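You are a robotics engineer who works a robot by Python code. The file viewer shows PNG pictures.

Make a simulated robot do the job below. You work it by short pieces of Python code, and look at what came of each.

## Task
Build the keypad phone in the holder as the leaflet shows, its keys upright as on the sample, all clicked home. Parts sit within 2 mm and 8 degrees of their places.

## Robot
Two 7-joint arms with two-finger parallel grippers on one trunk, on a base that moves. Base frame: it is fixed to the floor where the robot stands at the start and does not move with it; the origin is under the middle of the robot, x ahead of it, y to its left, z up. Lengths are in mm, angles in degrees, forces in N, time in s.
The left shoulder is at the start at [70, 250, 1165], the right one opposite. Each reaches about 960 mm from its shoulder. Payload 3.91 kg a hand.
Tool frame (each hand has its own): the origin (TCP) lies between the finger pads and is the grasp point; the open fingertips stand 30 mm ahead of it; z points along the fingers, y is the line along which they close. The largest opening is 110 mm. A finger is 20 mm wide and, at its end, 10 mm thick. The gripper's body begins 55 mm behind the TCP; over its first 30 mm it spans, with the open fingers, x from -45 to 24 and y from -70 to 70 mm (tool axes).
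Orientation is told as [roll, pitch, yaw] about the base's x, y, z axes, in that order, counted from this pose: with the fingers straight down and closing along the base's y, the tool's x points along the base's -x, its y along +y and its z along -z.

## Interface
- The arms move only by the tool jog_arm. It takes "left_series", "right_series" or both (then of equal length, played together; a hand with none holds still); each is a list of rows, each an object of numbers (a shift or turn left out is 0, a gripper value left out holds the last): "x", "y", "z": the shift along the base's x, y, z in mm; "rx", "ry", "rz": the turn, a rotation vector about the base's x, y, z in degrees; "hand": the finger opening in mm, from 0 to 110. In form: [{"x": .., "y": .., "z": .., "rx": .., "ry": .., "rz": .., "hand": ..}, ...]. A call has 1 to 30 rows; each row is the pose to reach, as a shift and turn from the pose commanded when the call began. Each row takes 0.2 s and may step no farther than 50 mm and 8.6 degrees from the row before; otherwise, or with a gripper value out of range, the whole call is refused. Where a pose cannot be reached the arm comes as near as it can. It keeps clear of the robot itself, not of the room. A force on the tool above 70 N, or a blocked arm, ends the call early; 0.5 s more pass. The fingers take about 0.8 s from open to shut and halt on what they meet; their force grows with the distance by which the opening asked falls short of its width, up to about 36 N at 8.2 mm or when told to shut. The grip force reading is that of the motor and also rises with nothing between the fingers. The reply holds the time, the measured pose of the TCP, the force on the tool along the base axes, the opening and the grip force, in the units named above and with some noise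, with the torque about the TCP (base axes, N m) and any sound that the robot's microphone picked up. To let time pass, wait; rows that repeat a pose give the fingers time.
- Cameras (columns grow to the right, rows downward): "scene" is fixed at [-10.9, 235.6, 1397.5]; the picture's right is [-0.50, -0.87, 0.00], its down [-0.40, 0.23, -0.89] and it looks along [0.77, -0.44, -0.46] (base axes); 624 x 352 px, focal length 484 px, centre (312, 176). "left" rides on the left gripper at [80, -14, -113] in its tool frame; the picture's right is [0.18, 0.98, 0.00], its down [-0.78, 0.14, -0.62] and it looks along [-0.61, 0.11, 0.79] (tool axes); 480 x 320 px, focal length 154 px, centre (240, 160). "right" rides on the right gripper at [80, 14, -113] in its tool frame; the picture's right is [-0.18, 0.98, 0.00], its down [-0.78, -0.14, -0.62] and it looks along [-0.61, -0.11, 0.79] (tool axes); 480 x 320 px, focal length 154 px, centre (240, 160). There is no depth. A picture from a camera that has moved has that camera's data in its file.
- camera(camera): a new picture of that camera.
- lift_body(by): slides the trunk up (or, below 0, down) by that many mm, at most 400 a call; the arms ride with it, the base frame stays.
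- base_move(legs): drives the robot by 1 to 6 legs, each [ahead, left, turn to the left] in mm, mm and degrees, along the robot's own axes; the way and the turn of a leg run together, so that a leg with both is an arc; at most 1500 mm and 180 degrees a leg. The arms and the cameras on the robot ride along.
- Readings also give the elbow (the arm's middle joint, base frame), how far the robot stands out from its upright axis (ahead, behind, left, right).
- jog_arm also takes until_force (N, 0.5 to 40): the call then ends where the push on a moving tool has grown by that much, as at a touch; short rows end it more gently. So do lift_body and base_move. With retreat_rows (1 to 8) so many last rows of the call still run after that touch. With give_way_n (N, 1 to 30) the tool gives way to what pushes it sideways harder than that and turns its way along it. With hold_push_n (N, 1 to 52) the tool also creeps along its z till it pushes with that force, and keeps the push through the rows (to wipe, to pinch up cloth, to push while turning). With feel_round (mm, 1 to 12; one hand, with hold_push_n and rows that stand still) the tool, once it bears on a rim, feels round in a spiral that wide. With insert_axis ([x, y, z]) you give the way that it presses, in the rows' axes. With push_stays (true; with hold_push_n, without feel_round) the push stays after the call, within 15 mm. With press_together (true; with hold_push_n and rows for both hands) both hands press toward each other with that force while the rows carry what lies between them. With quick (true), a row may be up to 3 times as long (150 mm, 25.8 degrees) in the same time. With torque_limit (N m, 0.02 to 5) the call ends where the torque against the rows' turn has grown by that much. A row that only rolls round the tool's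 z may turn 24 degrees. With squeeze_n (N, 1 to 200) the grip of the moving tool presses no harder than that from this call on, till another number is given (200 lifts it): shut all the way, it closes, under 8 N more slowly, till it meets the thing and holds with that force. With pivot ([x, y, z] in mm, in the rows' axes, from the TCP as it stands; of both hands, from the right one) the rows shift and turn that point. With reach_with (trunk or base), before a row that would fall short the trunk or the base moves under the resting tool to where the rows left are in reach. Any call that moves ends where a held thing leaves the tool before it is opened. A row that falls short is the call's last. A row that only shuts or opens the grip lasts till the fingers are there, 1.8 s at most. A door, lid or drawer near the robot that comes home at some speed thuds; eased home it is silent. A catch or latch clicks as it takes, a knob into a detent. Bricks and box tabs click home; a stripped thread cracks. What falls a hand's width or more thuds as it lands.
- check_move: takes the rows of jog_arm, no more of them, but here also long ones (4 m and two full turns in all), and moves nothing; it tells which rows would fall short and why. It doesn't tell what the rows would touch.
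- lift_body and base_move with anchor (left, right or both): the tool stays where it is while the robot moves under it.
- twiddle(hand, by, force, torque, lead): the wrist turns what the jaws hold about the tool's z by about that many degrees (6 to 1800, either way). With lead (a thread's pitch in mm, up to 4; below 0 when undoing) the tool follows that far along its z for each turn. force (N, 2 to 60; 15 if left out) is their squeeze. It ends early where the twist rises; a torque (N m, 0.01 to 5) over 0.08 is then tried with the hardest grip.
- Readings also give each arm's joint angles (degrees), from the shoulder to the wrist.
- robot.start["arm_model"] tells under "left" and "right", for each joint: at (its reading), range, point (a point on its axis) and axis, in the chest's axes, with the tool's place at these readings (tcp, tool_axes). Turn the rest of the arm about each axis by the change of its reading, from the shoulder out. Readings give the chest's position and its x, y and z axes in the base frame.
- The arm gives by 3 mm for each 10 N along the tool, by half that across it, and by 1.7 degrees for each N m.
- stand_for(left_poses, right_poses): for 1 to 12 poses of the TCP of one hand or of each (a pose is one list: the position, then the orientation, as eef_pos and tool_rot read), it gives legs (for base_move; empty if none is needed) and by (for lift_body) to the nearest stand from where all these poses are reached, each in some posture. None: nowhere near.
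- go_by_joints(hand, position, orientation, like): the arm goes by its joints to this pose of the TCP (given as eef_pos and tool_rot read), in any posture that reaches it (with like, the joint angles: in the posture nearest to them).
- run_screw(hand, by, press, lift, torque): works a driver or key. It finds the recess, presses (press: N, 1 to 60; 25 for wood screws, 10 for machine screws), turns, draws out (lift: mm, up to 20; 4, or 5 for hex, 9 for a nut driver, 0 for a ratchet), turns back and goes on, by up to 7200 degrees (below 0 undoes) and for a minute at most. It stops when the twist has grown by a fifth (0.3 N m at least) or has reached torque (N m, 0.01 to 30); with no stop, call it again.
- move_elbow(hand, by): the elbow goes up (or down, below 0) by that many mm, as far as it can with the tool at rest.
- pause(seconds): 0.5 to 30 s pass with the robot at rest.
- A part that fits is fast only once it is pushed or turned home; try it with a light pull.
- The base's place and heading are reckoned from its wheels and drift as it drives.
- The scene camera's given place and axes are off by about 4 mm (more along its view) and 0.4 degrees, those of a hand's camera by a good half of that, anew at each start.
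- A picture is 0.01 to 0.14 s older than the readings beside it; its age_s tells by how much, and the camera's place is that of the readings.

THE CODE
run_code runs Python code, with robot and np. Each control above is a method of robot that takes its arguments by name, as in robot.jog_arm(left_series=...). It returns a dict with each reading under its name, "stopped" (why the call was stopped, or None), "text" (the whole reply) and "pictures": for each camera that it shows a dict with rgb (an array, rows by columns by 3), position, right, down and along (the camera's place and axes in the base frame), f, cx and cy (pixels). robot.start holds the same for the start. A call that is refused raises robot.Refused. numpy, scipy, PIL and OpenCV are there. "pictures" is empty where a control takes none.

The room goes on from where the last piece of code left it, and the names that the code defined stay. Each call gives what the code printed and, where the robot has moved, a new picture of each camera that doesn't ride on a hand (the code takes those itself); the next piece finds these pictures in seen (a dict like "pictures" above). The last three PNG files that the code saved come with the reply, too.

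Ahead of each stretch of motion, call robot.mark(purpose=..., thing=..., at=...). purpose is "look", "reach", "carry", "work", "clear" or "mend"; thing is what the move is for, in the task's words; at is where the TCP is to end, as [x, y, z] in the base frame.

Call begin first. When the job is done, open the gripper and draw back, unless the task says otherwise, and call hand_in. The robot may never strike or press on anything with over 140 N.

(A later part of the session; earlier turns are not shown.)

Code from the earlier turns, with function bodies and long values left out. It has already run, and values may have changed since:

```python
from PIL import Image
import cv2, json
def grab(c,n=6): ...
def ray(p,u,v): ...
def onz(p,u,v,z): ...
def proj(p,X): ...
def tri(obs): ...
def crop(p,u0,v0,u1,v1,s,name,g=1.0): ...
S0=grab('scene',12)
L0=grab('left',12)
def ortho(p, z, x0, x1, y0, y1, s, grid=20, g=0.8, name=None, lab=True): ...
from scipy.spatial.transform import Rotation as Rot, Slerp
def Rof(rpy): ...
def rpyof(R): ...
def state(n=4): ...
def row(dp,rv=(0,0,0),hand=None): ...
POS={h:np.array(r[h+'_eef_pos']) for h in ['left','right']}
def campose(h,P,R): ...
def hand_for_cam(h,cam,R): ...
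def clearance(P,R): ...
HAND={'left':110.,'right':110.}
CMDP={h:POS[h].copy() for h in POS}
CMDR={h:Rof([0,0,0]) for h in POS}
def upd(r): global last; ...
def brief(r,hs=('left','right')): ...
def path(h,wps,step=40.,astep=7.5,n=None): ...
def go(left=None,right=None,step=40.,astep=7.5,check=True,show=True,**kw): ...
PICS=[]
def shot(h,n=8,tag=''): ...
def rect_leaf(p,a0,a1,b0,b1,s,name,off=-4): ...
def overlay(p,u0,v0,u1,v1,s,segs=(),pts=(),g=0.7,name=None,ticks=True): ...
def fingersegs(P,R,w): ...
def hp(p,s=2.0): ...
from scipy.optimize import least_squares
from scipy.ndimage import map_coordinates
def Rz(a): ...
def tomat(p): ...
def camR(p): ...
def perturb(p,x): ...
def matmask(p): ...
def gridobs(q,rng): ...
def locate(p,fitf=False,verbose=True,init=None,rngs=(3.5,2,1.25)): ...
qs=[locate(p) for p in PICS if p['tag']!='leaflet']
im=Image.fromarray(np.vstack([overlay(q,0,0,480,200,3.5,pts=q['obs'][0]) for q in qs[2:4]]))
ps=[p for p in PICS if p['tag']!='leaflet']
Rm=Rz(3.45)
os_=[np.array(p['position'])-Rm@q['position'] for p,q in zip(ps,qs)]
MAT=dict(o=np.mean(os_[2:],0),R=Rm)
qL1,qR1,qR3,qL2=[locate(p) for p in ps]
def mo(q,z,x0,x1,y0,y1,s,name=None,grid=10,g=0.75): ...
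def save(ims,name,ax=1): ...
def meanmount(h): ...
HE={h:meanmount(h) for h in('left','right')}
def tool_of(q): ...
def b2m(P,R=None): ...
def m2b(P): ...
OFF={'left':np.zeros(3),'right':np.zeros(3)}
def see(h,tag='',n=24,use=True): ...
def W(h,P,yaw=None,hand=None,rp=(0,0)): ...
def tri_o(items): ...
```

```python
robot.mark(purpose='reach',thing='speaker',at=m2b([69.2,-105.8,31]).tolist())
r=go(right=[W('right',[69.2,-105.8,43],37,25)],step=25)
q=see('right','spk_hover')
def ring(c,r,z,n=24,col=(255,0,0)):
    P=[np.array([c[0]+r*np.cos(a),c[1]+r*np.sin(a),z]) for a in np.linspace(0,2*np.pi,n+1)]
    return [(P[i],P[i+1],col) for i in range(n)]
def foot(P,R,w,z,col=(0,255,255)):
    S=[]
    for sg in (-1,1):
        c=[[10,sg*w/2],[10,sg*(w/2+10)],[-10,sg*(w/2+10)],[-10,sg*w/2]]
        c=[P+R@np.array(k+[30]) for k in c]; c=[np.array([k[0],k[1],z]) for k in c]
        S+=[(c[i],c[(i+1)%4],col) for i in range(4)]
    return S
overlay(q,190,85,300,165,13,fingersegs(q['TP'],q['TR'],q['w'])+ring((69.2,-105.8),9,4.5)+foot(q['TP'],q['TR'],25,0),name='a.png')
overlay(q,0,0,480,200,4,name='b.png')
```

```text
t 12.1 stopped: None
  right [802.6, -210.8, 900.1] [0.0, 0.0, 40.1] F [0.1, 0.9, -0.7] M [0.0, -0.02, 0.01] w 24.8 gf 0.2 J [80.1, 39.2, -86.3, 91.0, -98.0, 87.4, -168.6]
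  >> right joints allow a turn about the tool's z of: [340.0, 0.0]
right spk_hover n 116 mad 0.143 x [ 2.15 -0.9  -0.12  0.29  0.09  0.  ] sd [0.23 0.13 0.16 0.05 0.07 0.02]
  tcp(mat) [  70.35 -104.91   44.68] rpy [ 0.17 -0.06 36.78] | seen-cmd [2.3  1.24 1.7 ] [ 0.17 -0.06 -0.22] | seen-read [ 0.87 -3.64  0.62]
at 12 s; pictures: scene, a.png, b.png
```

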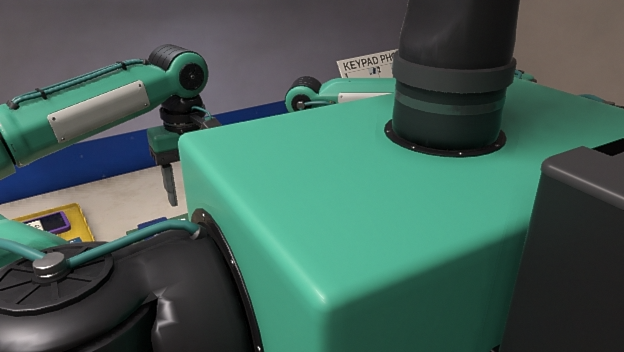

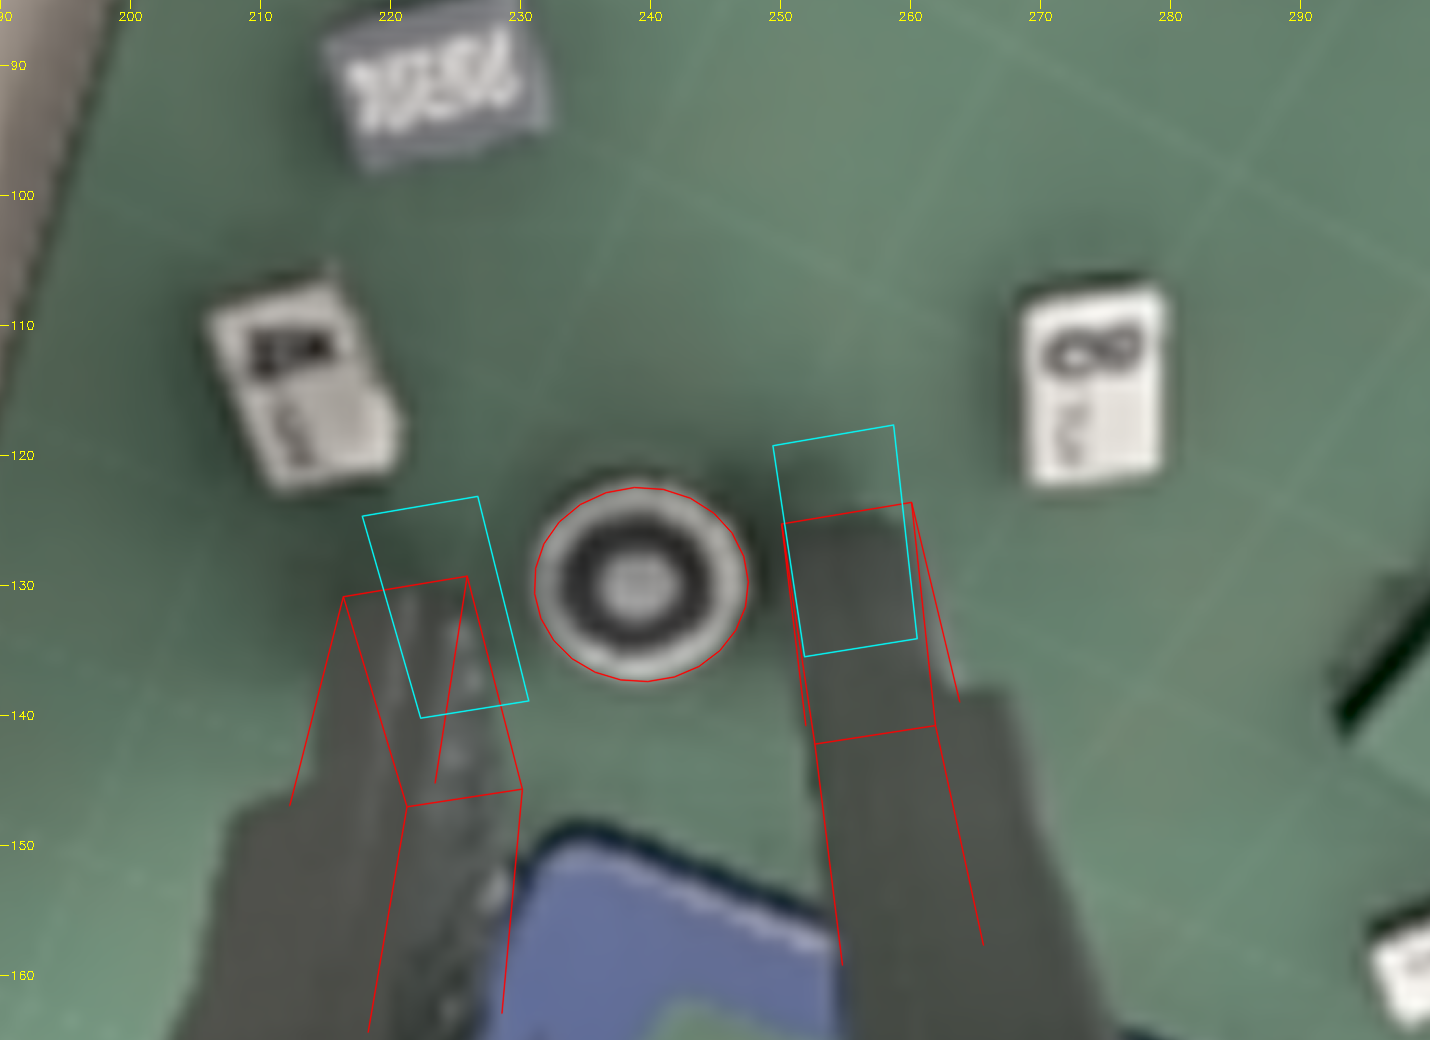

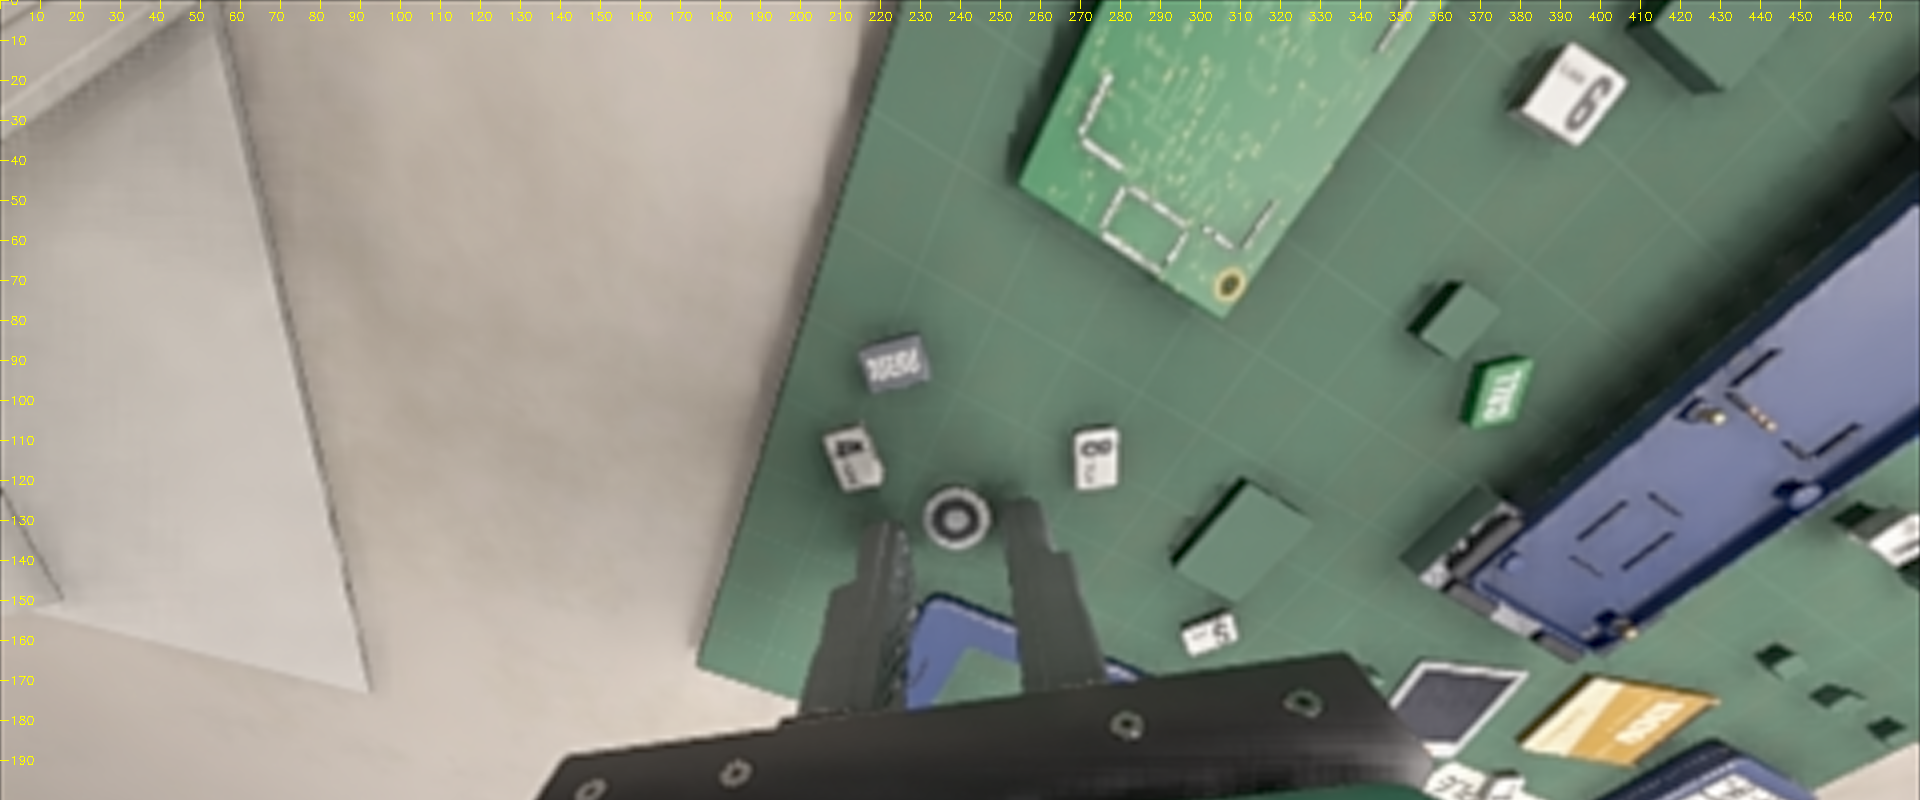

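```python
qS=q
save([mo(qS,6.2,50,84,-154,-120,20),mo(qR3,6.2,50,84,-154,-120,20)],'a.png')
save([mo(qS,6.2,22,56,-154,-120,16),mo(qS,6.2,22,56,-98,-64,16),mo(qS,6.2,-78,-44,-60,-26,16)],'b.png')
qS0=tomat(S0);qL0=tomat(L0)
save([mo(qS0,6.2,20,90,-160,-70,10),mo(qL1,6.2,20,90,-160,-70,10)],'c.png')
```

```text
at 12 s; pictures: a.png, b.png, c.png
```

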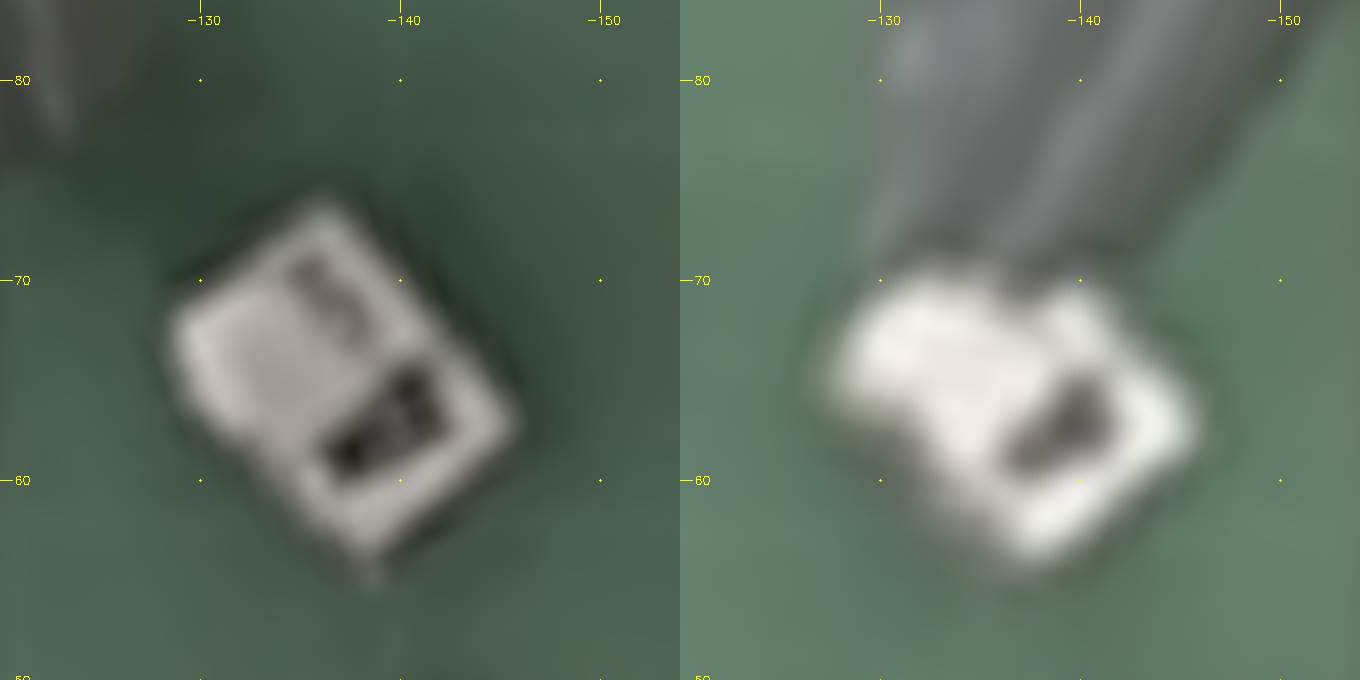

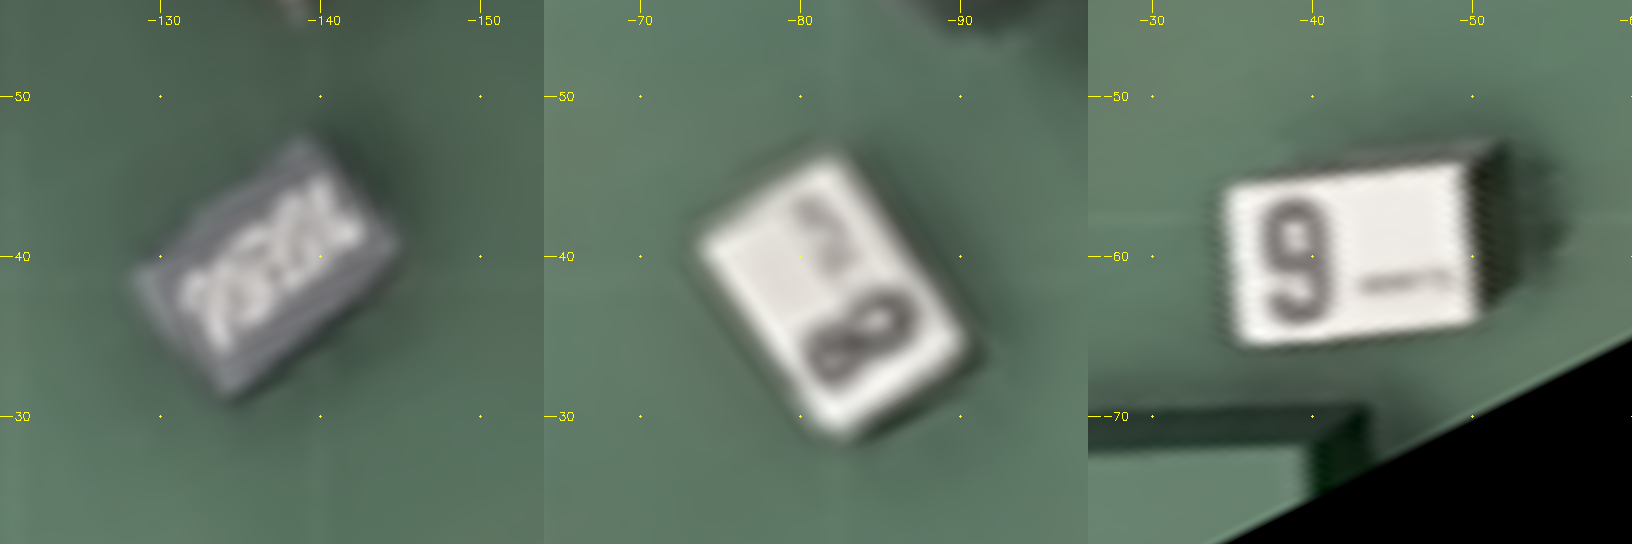

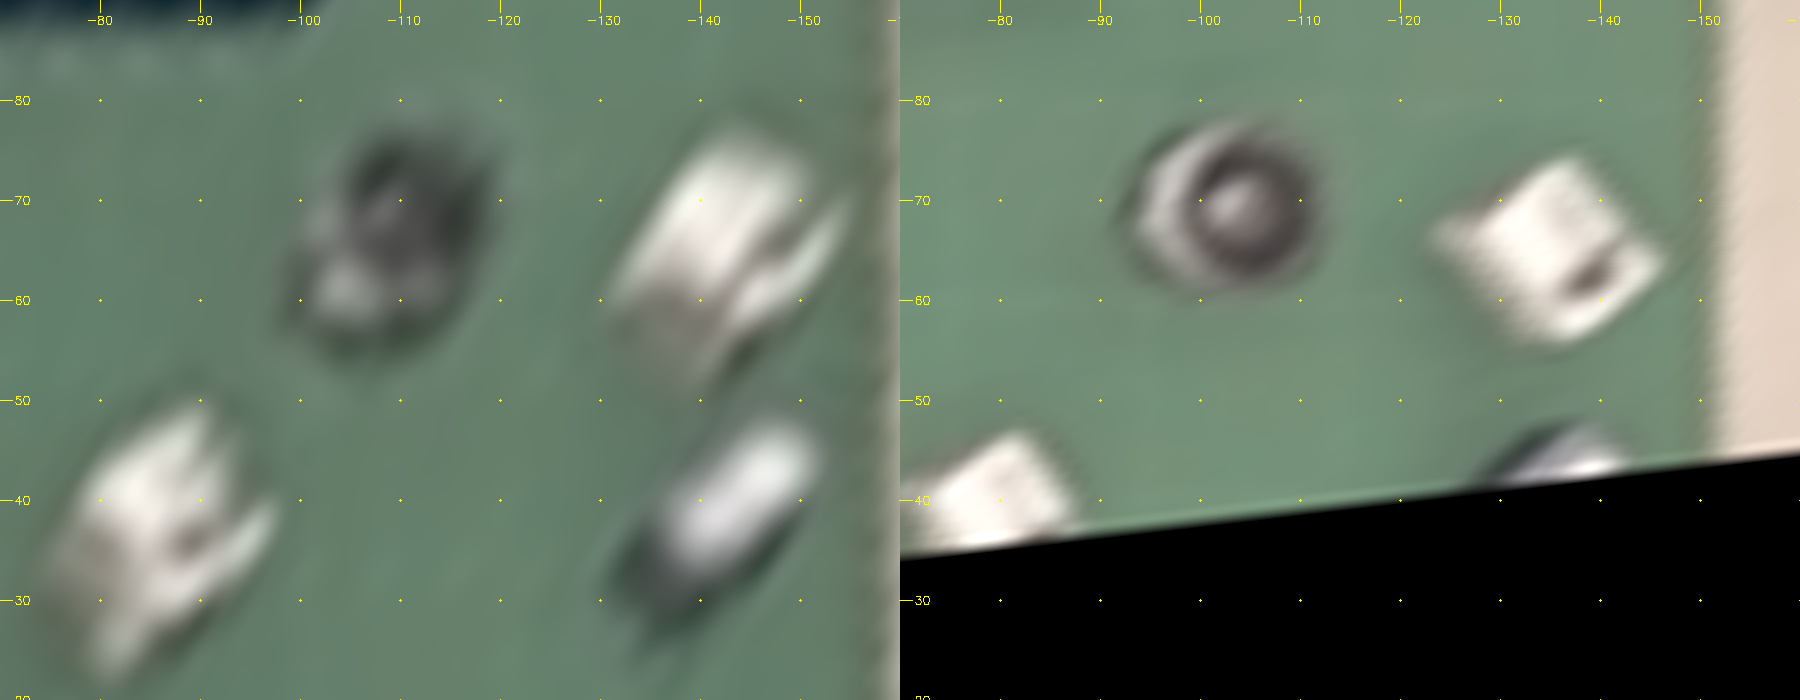

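```python
def rows_to(h,pts):
    """pts: list of W() tuples, one per row"""
    rows=[];R=CMDR[h]
    for P,Rn,hand in pts:
        if Rn is not None: R=Rn
        rows.append(row(P-CMDP[h],Rot.from_matrix(R@CMDR[h].T).as_rotvec(degrees=True),hand))
    return rows,R
def run(h,pts,show=True,**kw):
    rows,R=rows_to(h,pts)
    r=robot.jog_arm(**{h+'_series':rows},**kw); upd(r)
    hs=[p[2] for p in pts if p[2] is not None]
    if hs: HAND[h]=hs[-1]
    CMDR[h]=R
    if r['stopped'] is None and 'hold_push_n' not in kw: CMDP[h]=np.array(pts[-1][0],float)
    else:
        # commanded height is now unknown: keep x,y of the rows, take z from the reading
        CMDP[h]=np.array([pts[-1][0][0],pts[-1][0][1],POS[h][2]])
    if show: brief(r,[h])
    return r
c=[69.3,-106.0]
pts=[W('right',c+[z],37) for z in [40,36,34,33,32,31,30,29,28,27]]
r=run('right',pts,until_force=1.5)
q=see('right','spk_touch')
overlay(q,190,85,300,165,13,fingersegs(q['TP'],q['TR'],q['w'])+ring((69.3,-106),9,4.5),name='a.png')
```

```text
t 13.5 stopped: stopped in row 5 (right hand): the force on the tool changed by as much as was asked; the commanded pose now lies on the row's line, as far along as the tool got
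  right [802.5, -215.9, 889.9] [-0.1, 0.0, 40.1] F [-0.5, 0.3, 0.0] M [0.02, 0.0, 0.01] w 24.8 gf 0.2 J [79.3, 39.5, -86.6, 90.8, -98.6, 86.5, -169.0]
  >> right joints allow a turn about the tool's z of: [350.0, 0.0]
  >> stopped in row 5 (right hand): the force on the tool changed by as much as was asked; the commanded pose now lies on the row's line, as far along as the tool got
right spk_touch n 101 mad 0.123 x [ 1.14 -2.12 -0.33  0.19  0.13  0.11] sd [0.23 0.12 0.15 0.05 0.08 0.02]
  tcp(mat) [  70.17 -108.55   34.76] rpy [ 0.13 -0.11 36.72] | seen-cmd [ 3.17 -1.31  0.9 ] [ 0.13 -0.11 -0.28] | seen-read [ 1.09 -2.19  0.9 ]
at 13 s; pictures: scene, a.png
```

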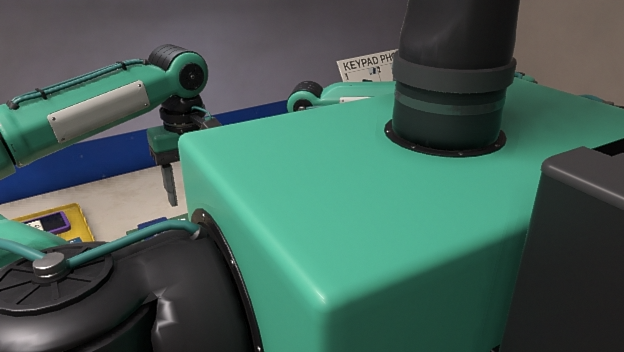

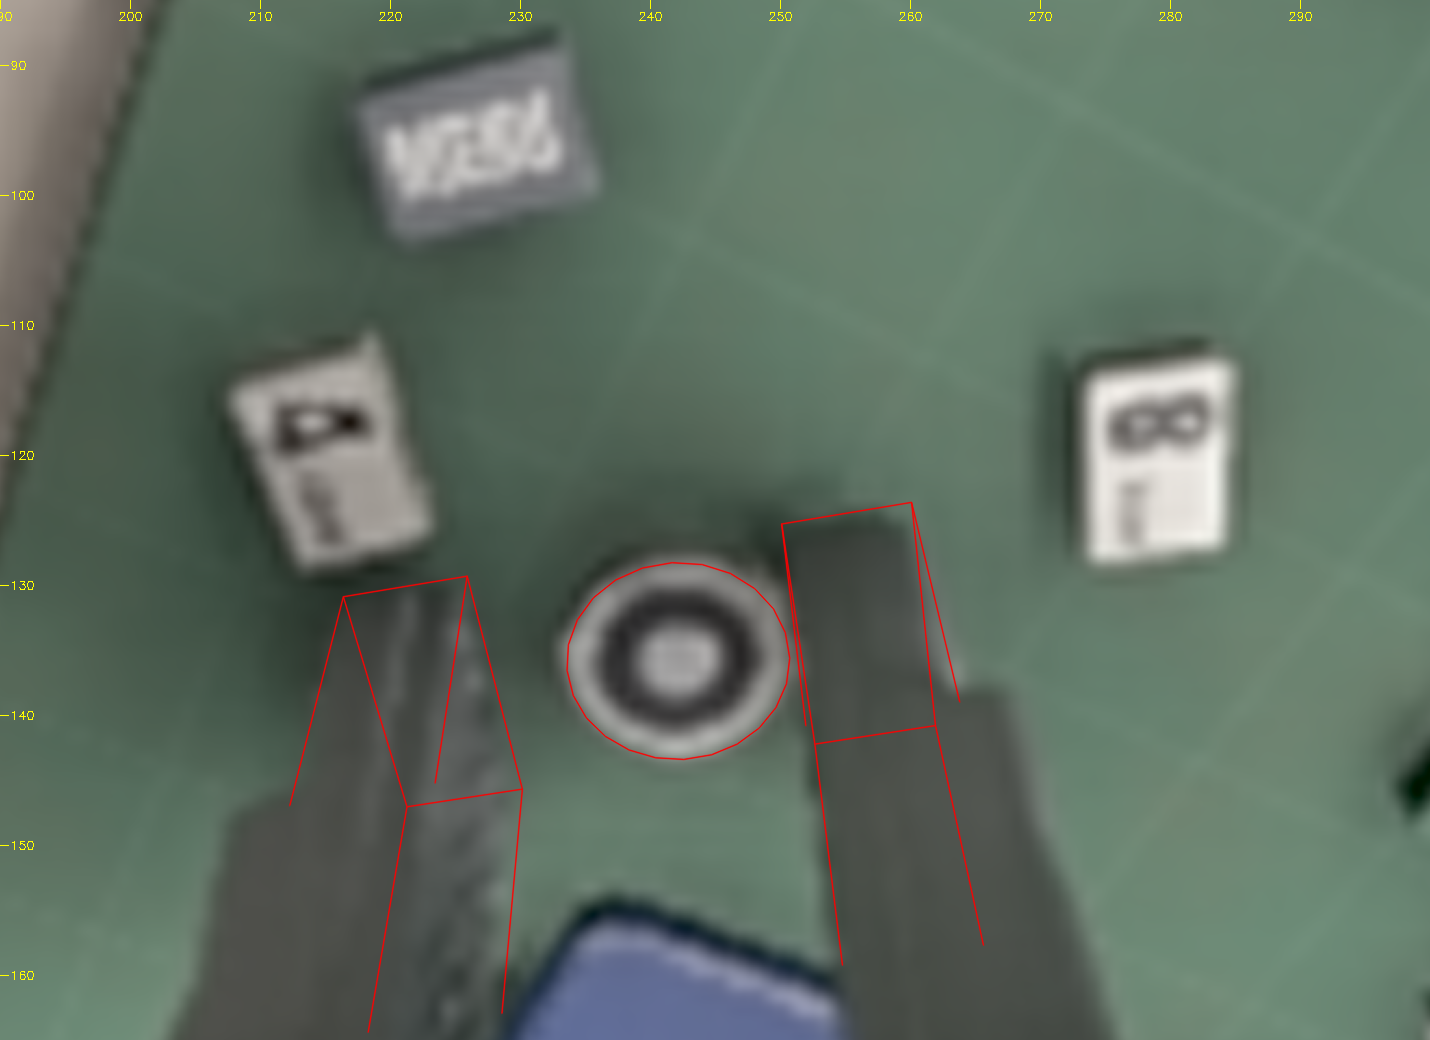

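```python
pts=[W('right',c+[z],37) for z in [35.2,35.0,35.0]]
r=run('right',pts)
q=see('right','spk_c')
```

```text
t 14.1 stopped: None
  right [800.8, -212.9, 892.1] [-0.1, 0.0, 40.1] F [0.7, -0.6, 0.6] M [-0.01, -0.03, 0.03] w 24.8 gf 0.1 J [79.4, 39.4, -86.6, 91.2, -98.6, 86.7, -168.5]
  >> right joints allow a turn about the tool's z of: [350.0, 0.0]
right spk_c n 102 mad 0.110 x [ 2.18 -1.46  0.3   0.29  0.05  0.1 ] sd [0.21 0.1  0.13 0.04 0.07 0.02]
  tcp(mat) [  68.65 -106.08   36.09] rpy [ 0.09 -0.11 36.75] | seen-cmd [ 2.53 -1.39  1.99] [ 0.09 -0.11 -0.25] | seen-read [ 1.09 -2.81  0.03]
at 14 s; pictures: scene
```

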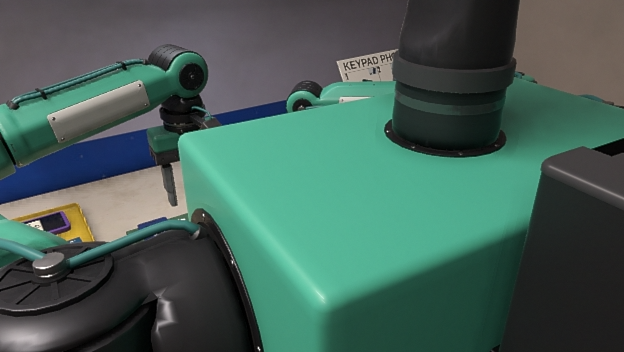

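```python
pts=[W('right',c+[z],37) for z in [34.5,33,32,31.2,30.5,29.8,29.1,28.4,27.7,27]]
r=run('right',pts,until_force=2)
q=see('right','spk_touch2')
overlay(q,190,85,300,165,13,fingersegs(q['TP'],q['TR'],q['w'])+ring((69.3,-106),9,4.5),name='a.png')
```

```text
t 15.2 stopped: stopped in row 3 (right hand): the force on the tool changed by as much as was asked; the commanded pose now lies on the row's line, as far along as the tool got
  right [800.9, -213.8, 889.5] [-0.1, 0.0, 40.1] F [0.2, 0.3, 0.0] M [0.01, -0.01, -0.02] w 24.8 gf 0.4 J [79.3, 39.4, -86.6, 91.0, -98.6, 86.6, -168.6]
  >> right joints allow a turn about the tool's z of: [350.0, 0.0]
  >> stopped in row 3 (right hand): the force on the tool changed by as much as was asked; the commanded pose now lies on the row's line, as far along as the tool got
right spk_touch2 n 102 mad 0.126 x [ 1.58 -0.97 -0.21  0.3   0.05  0.05] sd [0.22 0.12 0.14 0.05 0.07 0.02]
  tcp(mat) [  69.1  -105.88   34.78] rpy [ 0.13 -0.12 36.73] | seen-cmd [ 2.32 -1.27  1.32] [ 0.13 -0.12 -0.27] | seen-read [ 1.49 -1.72  1.32]
at 15 s; pictures: scene, a.png
```

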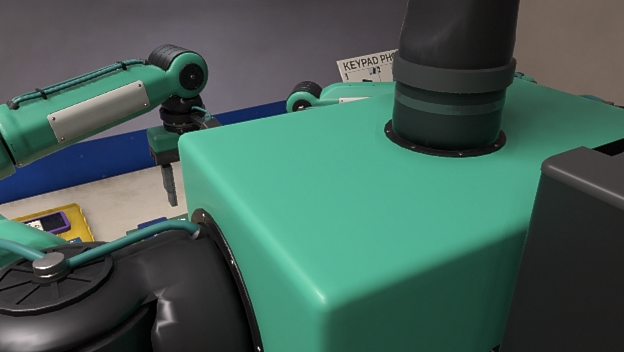

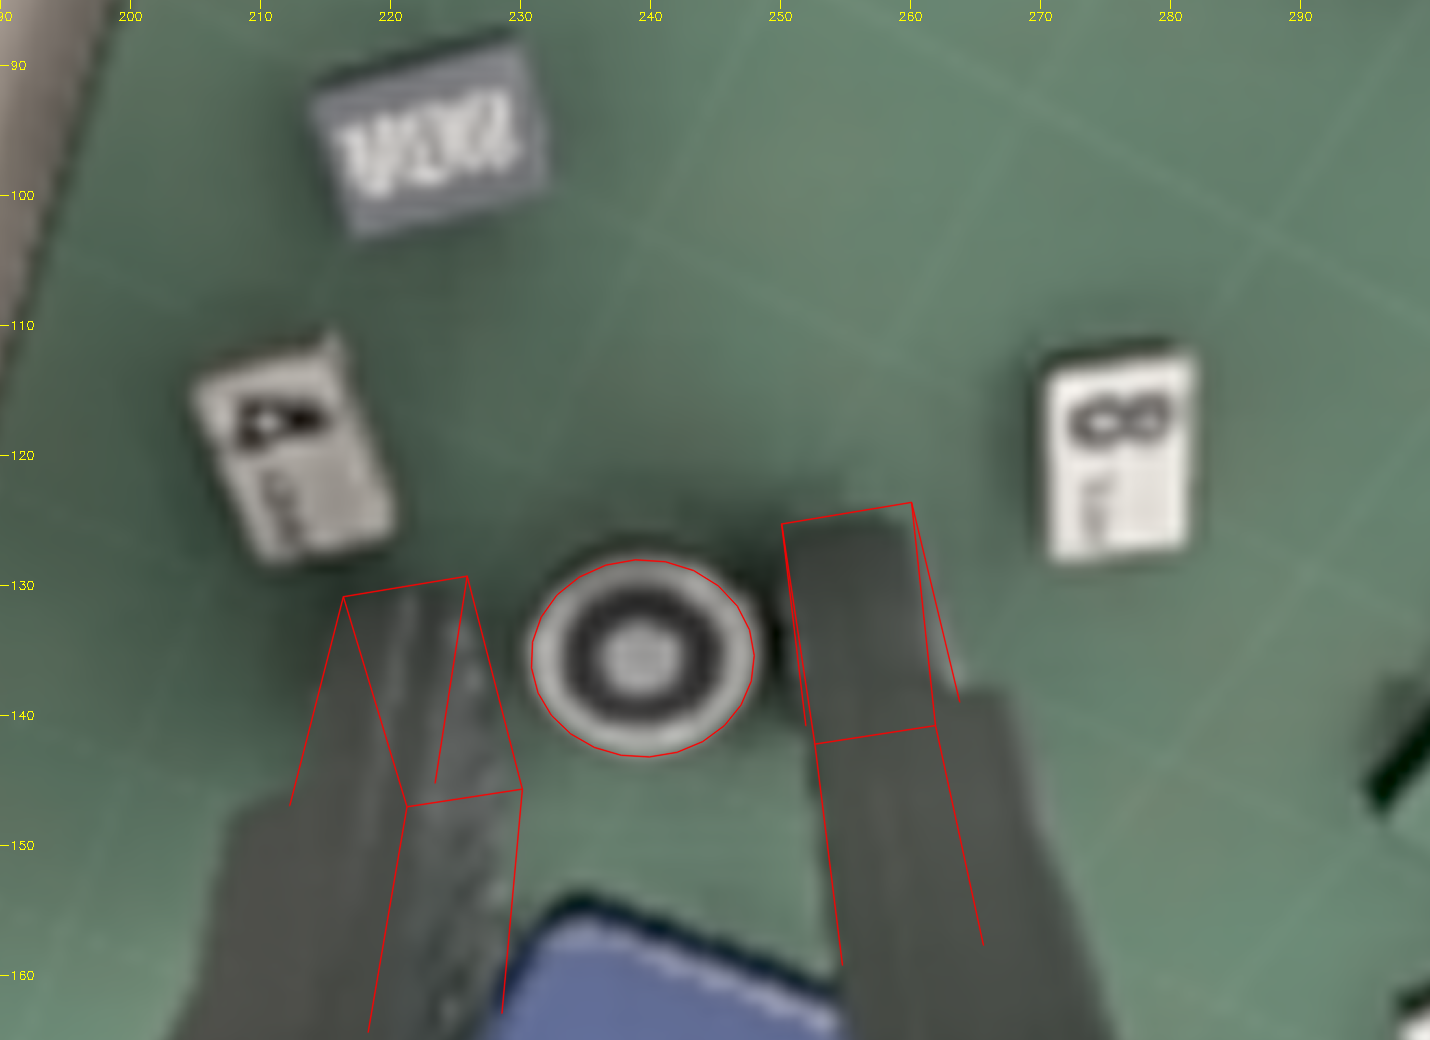

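```python
qT=q
ql=see('left','obs',n=30)
uv=proj(ql,qT['TP']-[0,0,30]);print(uv)
segs=fingersegs(qT['TP'],qT['TR'],qT['w'])+foot(qT['TP'],qT['TR'],24.8,0)
save([overlay(ql,uv[0]-30,uv[1]-30,uv[0]+30,uv[1]+30,14,segs),overlay(ql,uv[0]-30,uv[1]-30,uv[0]+30,uv[1]+30,14)],'a.png')
overlay(qT,200,105,280,165,18,g=0.5,name='b.png')
```

```text
left obs n 226 mad 0.155 x [-0.53 -0.79 -0.09 -0.02  0.05 -0.06] sd [0.43 0.29 0.18 0.06 0.09 0.02]
  tcp(mat) [  0.87 163.43 152.87] rpy [-0.07 -0.09 -3.41] | seen-cmd [-1.86 -0.6  -1.09] [-0.07 -0.09  0.04] | seen-read [-0.85 -2.16 -0.69]
[ 87.2728062  122.06518679]
at 15 s; pictures: a.png, b.png
```

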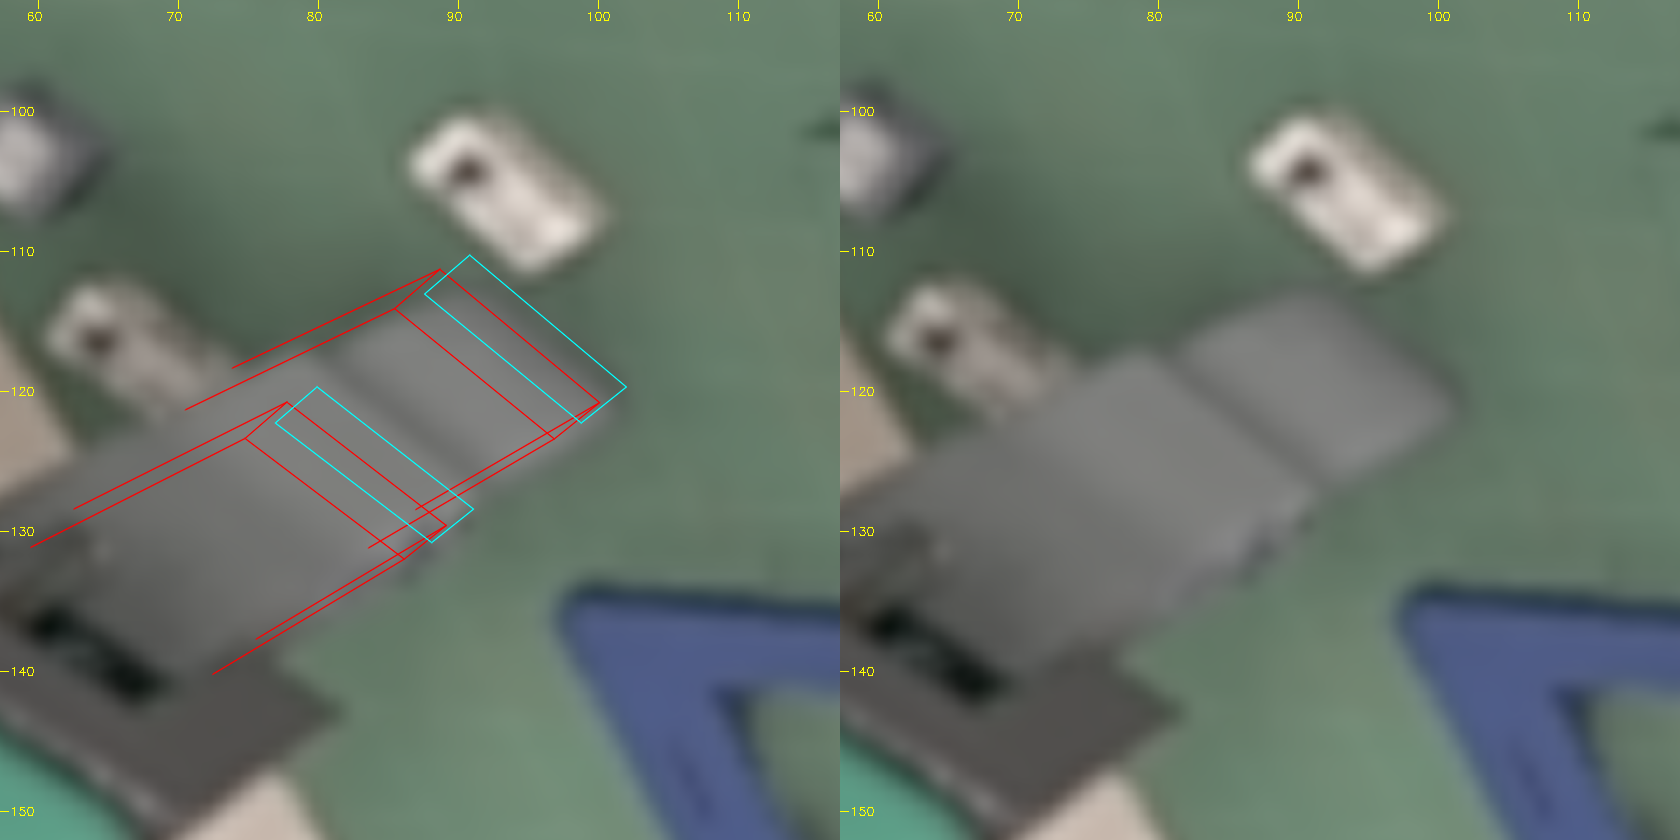

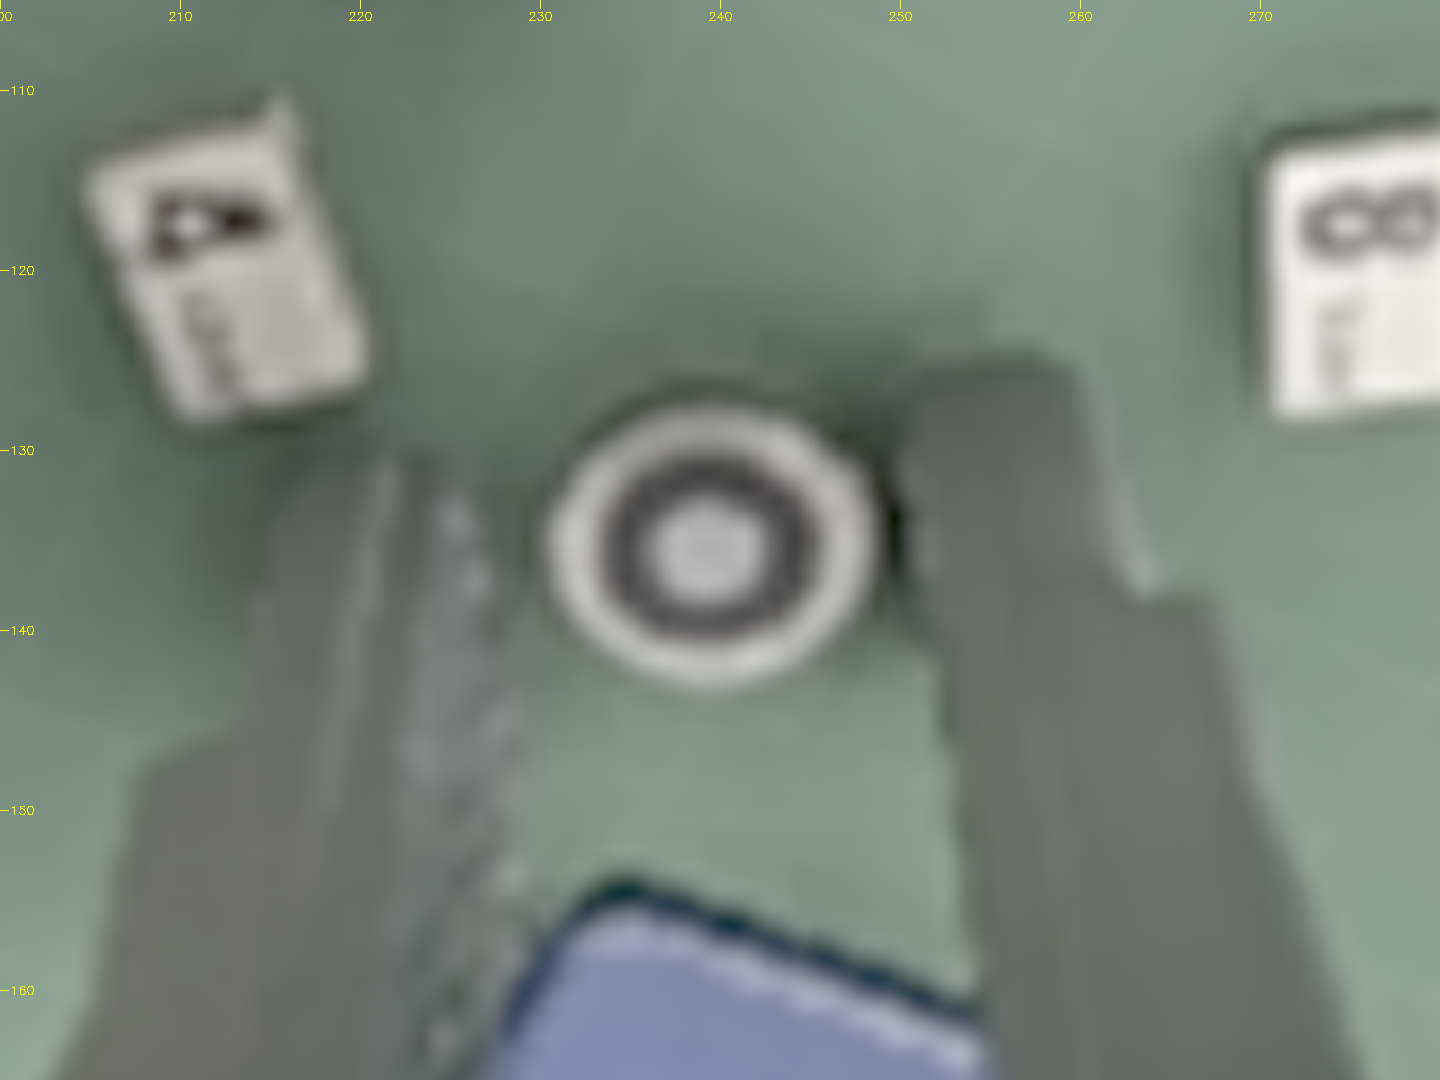

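```python
def rel(h,d,hand=None,dyaw=None):
    R=None if dyaw is None else Rz(dyaw)@CMDR[h]
    return (CMDP[h]+MAT['R']@np.array(d,float),R,hand)
r=run('right',[rel('right',[0,0,0.5]),rel('right',[0,0,0.5],0)],squeeze_n=15)
q=see('right','spk_grip')
overlay(q,200,105,280,165,18,fingersegs(q['TP'],q['TR'],q['w'])+ring((69.3,-106),9,4.5),g=0.6,name='a.png')
```

```text
t 16.2 stopped: None
  right [801.8, -214.1, 889.3] [0.1, 0.1, 40.2] F [0.6, -0.6, 0.5] M [0.02, -0.02, -0.02] w 17.1 gf 12.8 J [79.2, 39.5, -86.6, 91.0, -98.5, 86.6, -168.7]
  >> right joints allow a turn about the tool's z of: [350.0, 0.0]
right spk_grip n 110 mad 0.143 x [ 2.06 -1.07  0.86  0.33  0.01  0.01] sd [0.2  0.12 0.13 0.04 0.07 0.02]
  tcp(mat) [  68.88 -107.01   34.76] rpy [ 0.29 -0.08 36.68] | seen-cmd [ 2.11 -2.4   0.8 ] [ 0.29 -0.08 -0.32] | seen-read [ 0.4  -2.49  1.5 ]
at 16 s; pictures: scene, a.png
```

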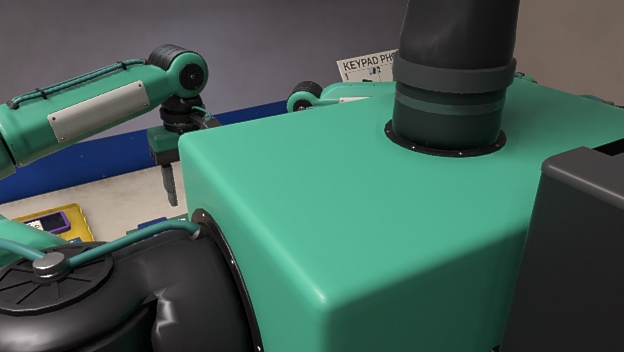

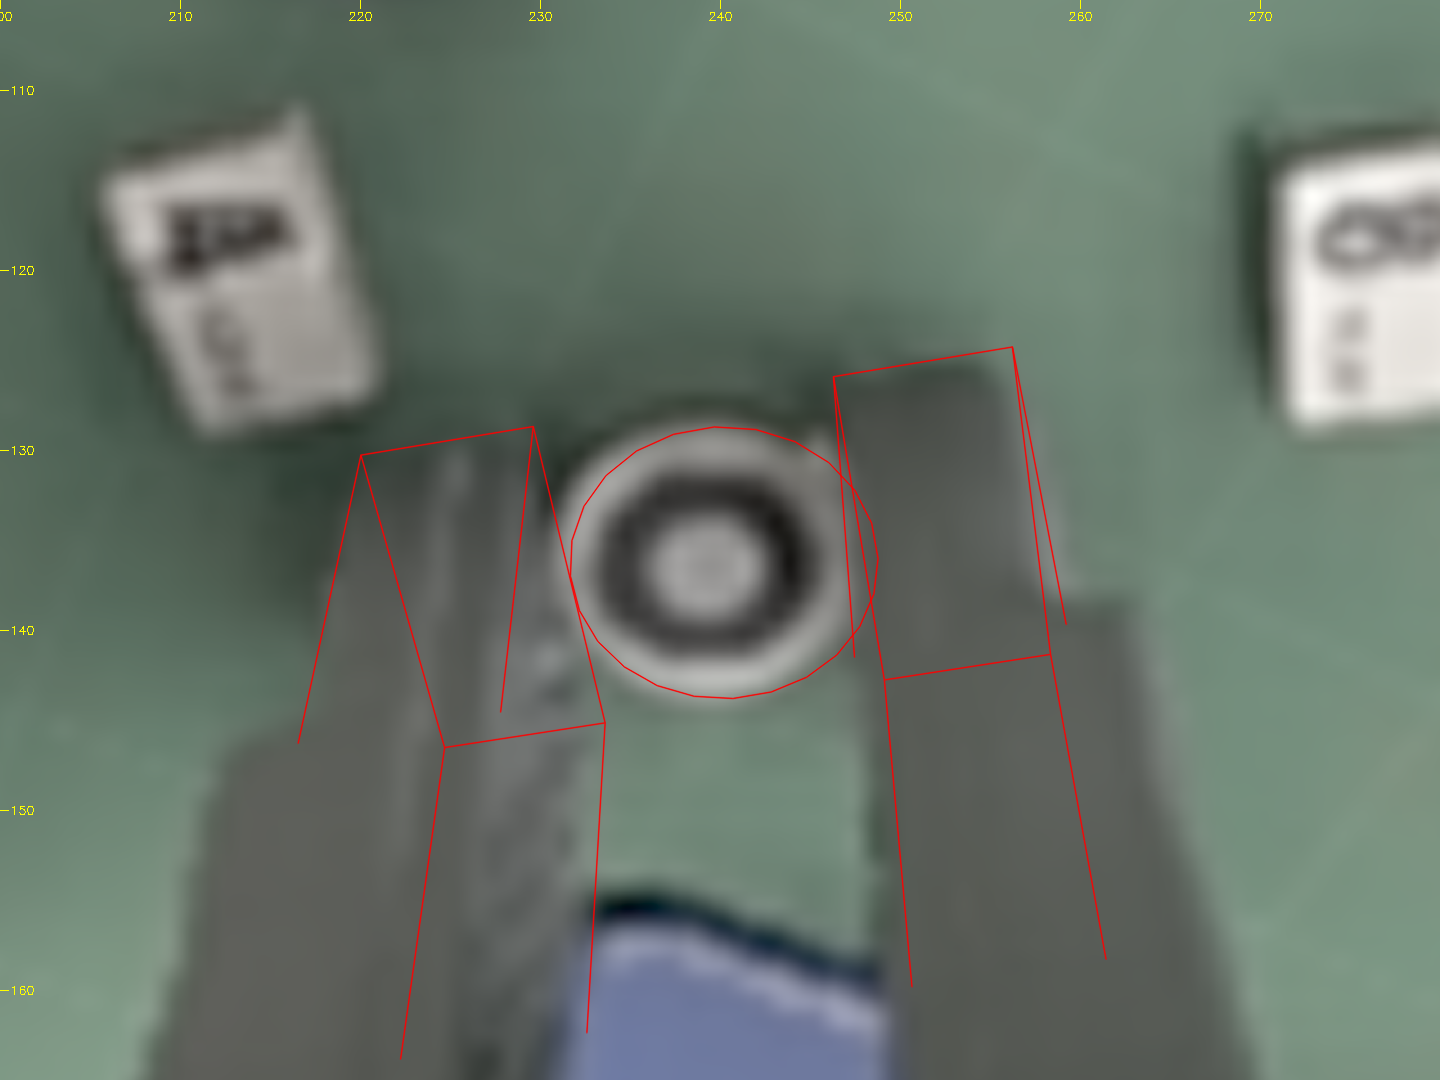

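```python
qG=q
c0,M0=HE['right']
d=M0@np.array([(239.3-240)/154.5,(136.5-160)/154.5,1]); k=(147.8-4.5)/d[2]; print(d*k)
HE['right']=(np.array([80.6,-d[1]*k,-117.8]),M0); print(HE['right'][0])
P,R=tool_of(qG); OFF['right']=P-b2m(qG['CP']); print(P,OFF['right'])
r=run('right',[rel('right',[0,0,0],21.5),rel('right',[0,0,1.7]),rel('right',[0,0,1.7]),rel('right',[0,0,1.7],0)],squeeze_n=15)
q=see('right','spk_grip2')
overlay(q,200,105,280,165,18,fingersegs(q['TP'],q['TR'],q['w'])+ring((69.3,-106),9,4.5),g=0.6,name='a.png')
```

```text
[-79.06339791 -14.82321963 143.3       ]
[  80.6          14.82321963 -117.8       ]
[  71.03059685 -106.03367908   29.95612839] [ 4.25733373 -1.42323685 -4.0042488 ]
t 18.0 stopped: None
  right [800.2, -213.0, 890.0] [0.3, 0.2, 40.3] F [0.5, -0.5, 0.8] M [0.01, 0.02, -0.01] w 17.1 gf 12.6 J [79.3, 39.5, -86.5, 91.0, -98.2, 86.8, -168.7]
  >> right joints allow a turn about the tool's z of: [350.0, 0.0]
right spk_grip2 n 110 mad 0.125 x [ 1.73 -0.87  1.17  0.33  0.1   0.14] sd [0.2  0.11 0.13 0.04 0.07 0.02]
  tcp(mat) [  70.2  -105.32   31.02] rpy [ 0.51  0.06 36.71] | seen-cmd [ 3.43 -0.71 -4.64] [ 0.51  0.06 -0.29] | seen-read [ 3.25 -2.   -2.94]
at 18 s; pictures: scene, a.png
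```

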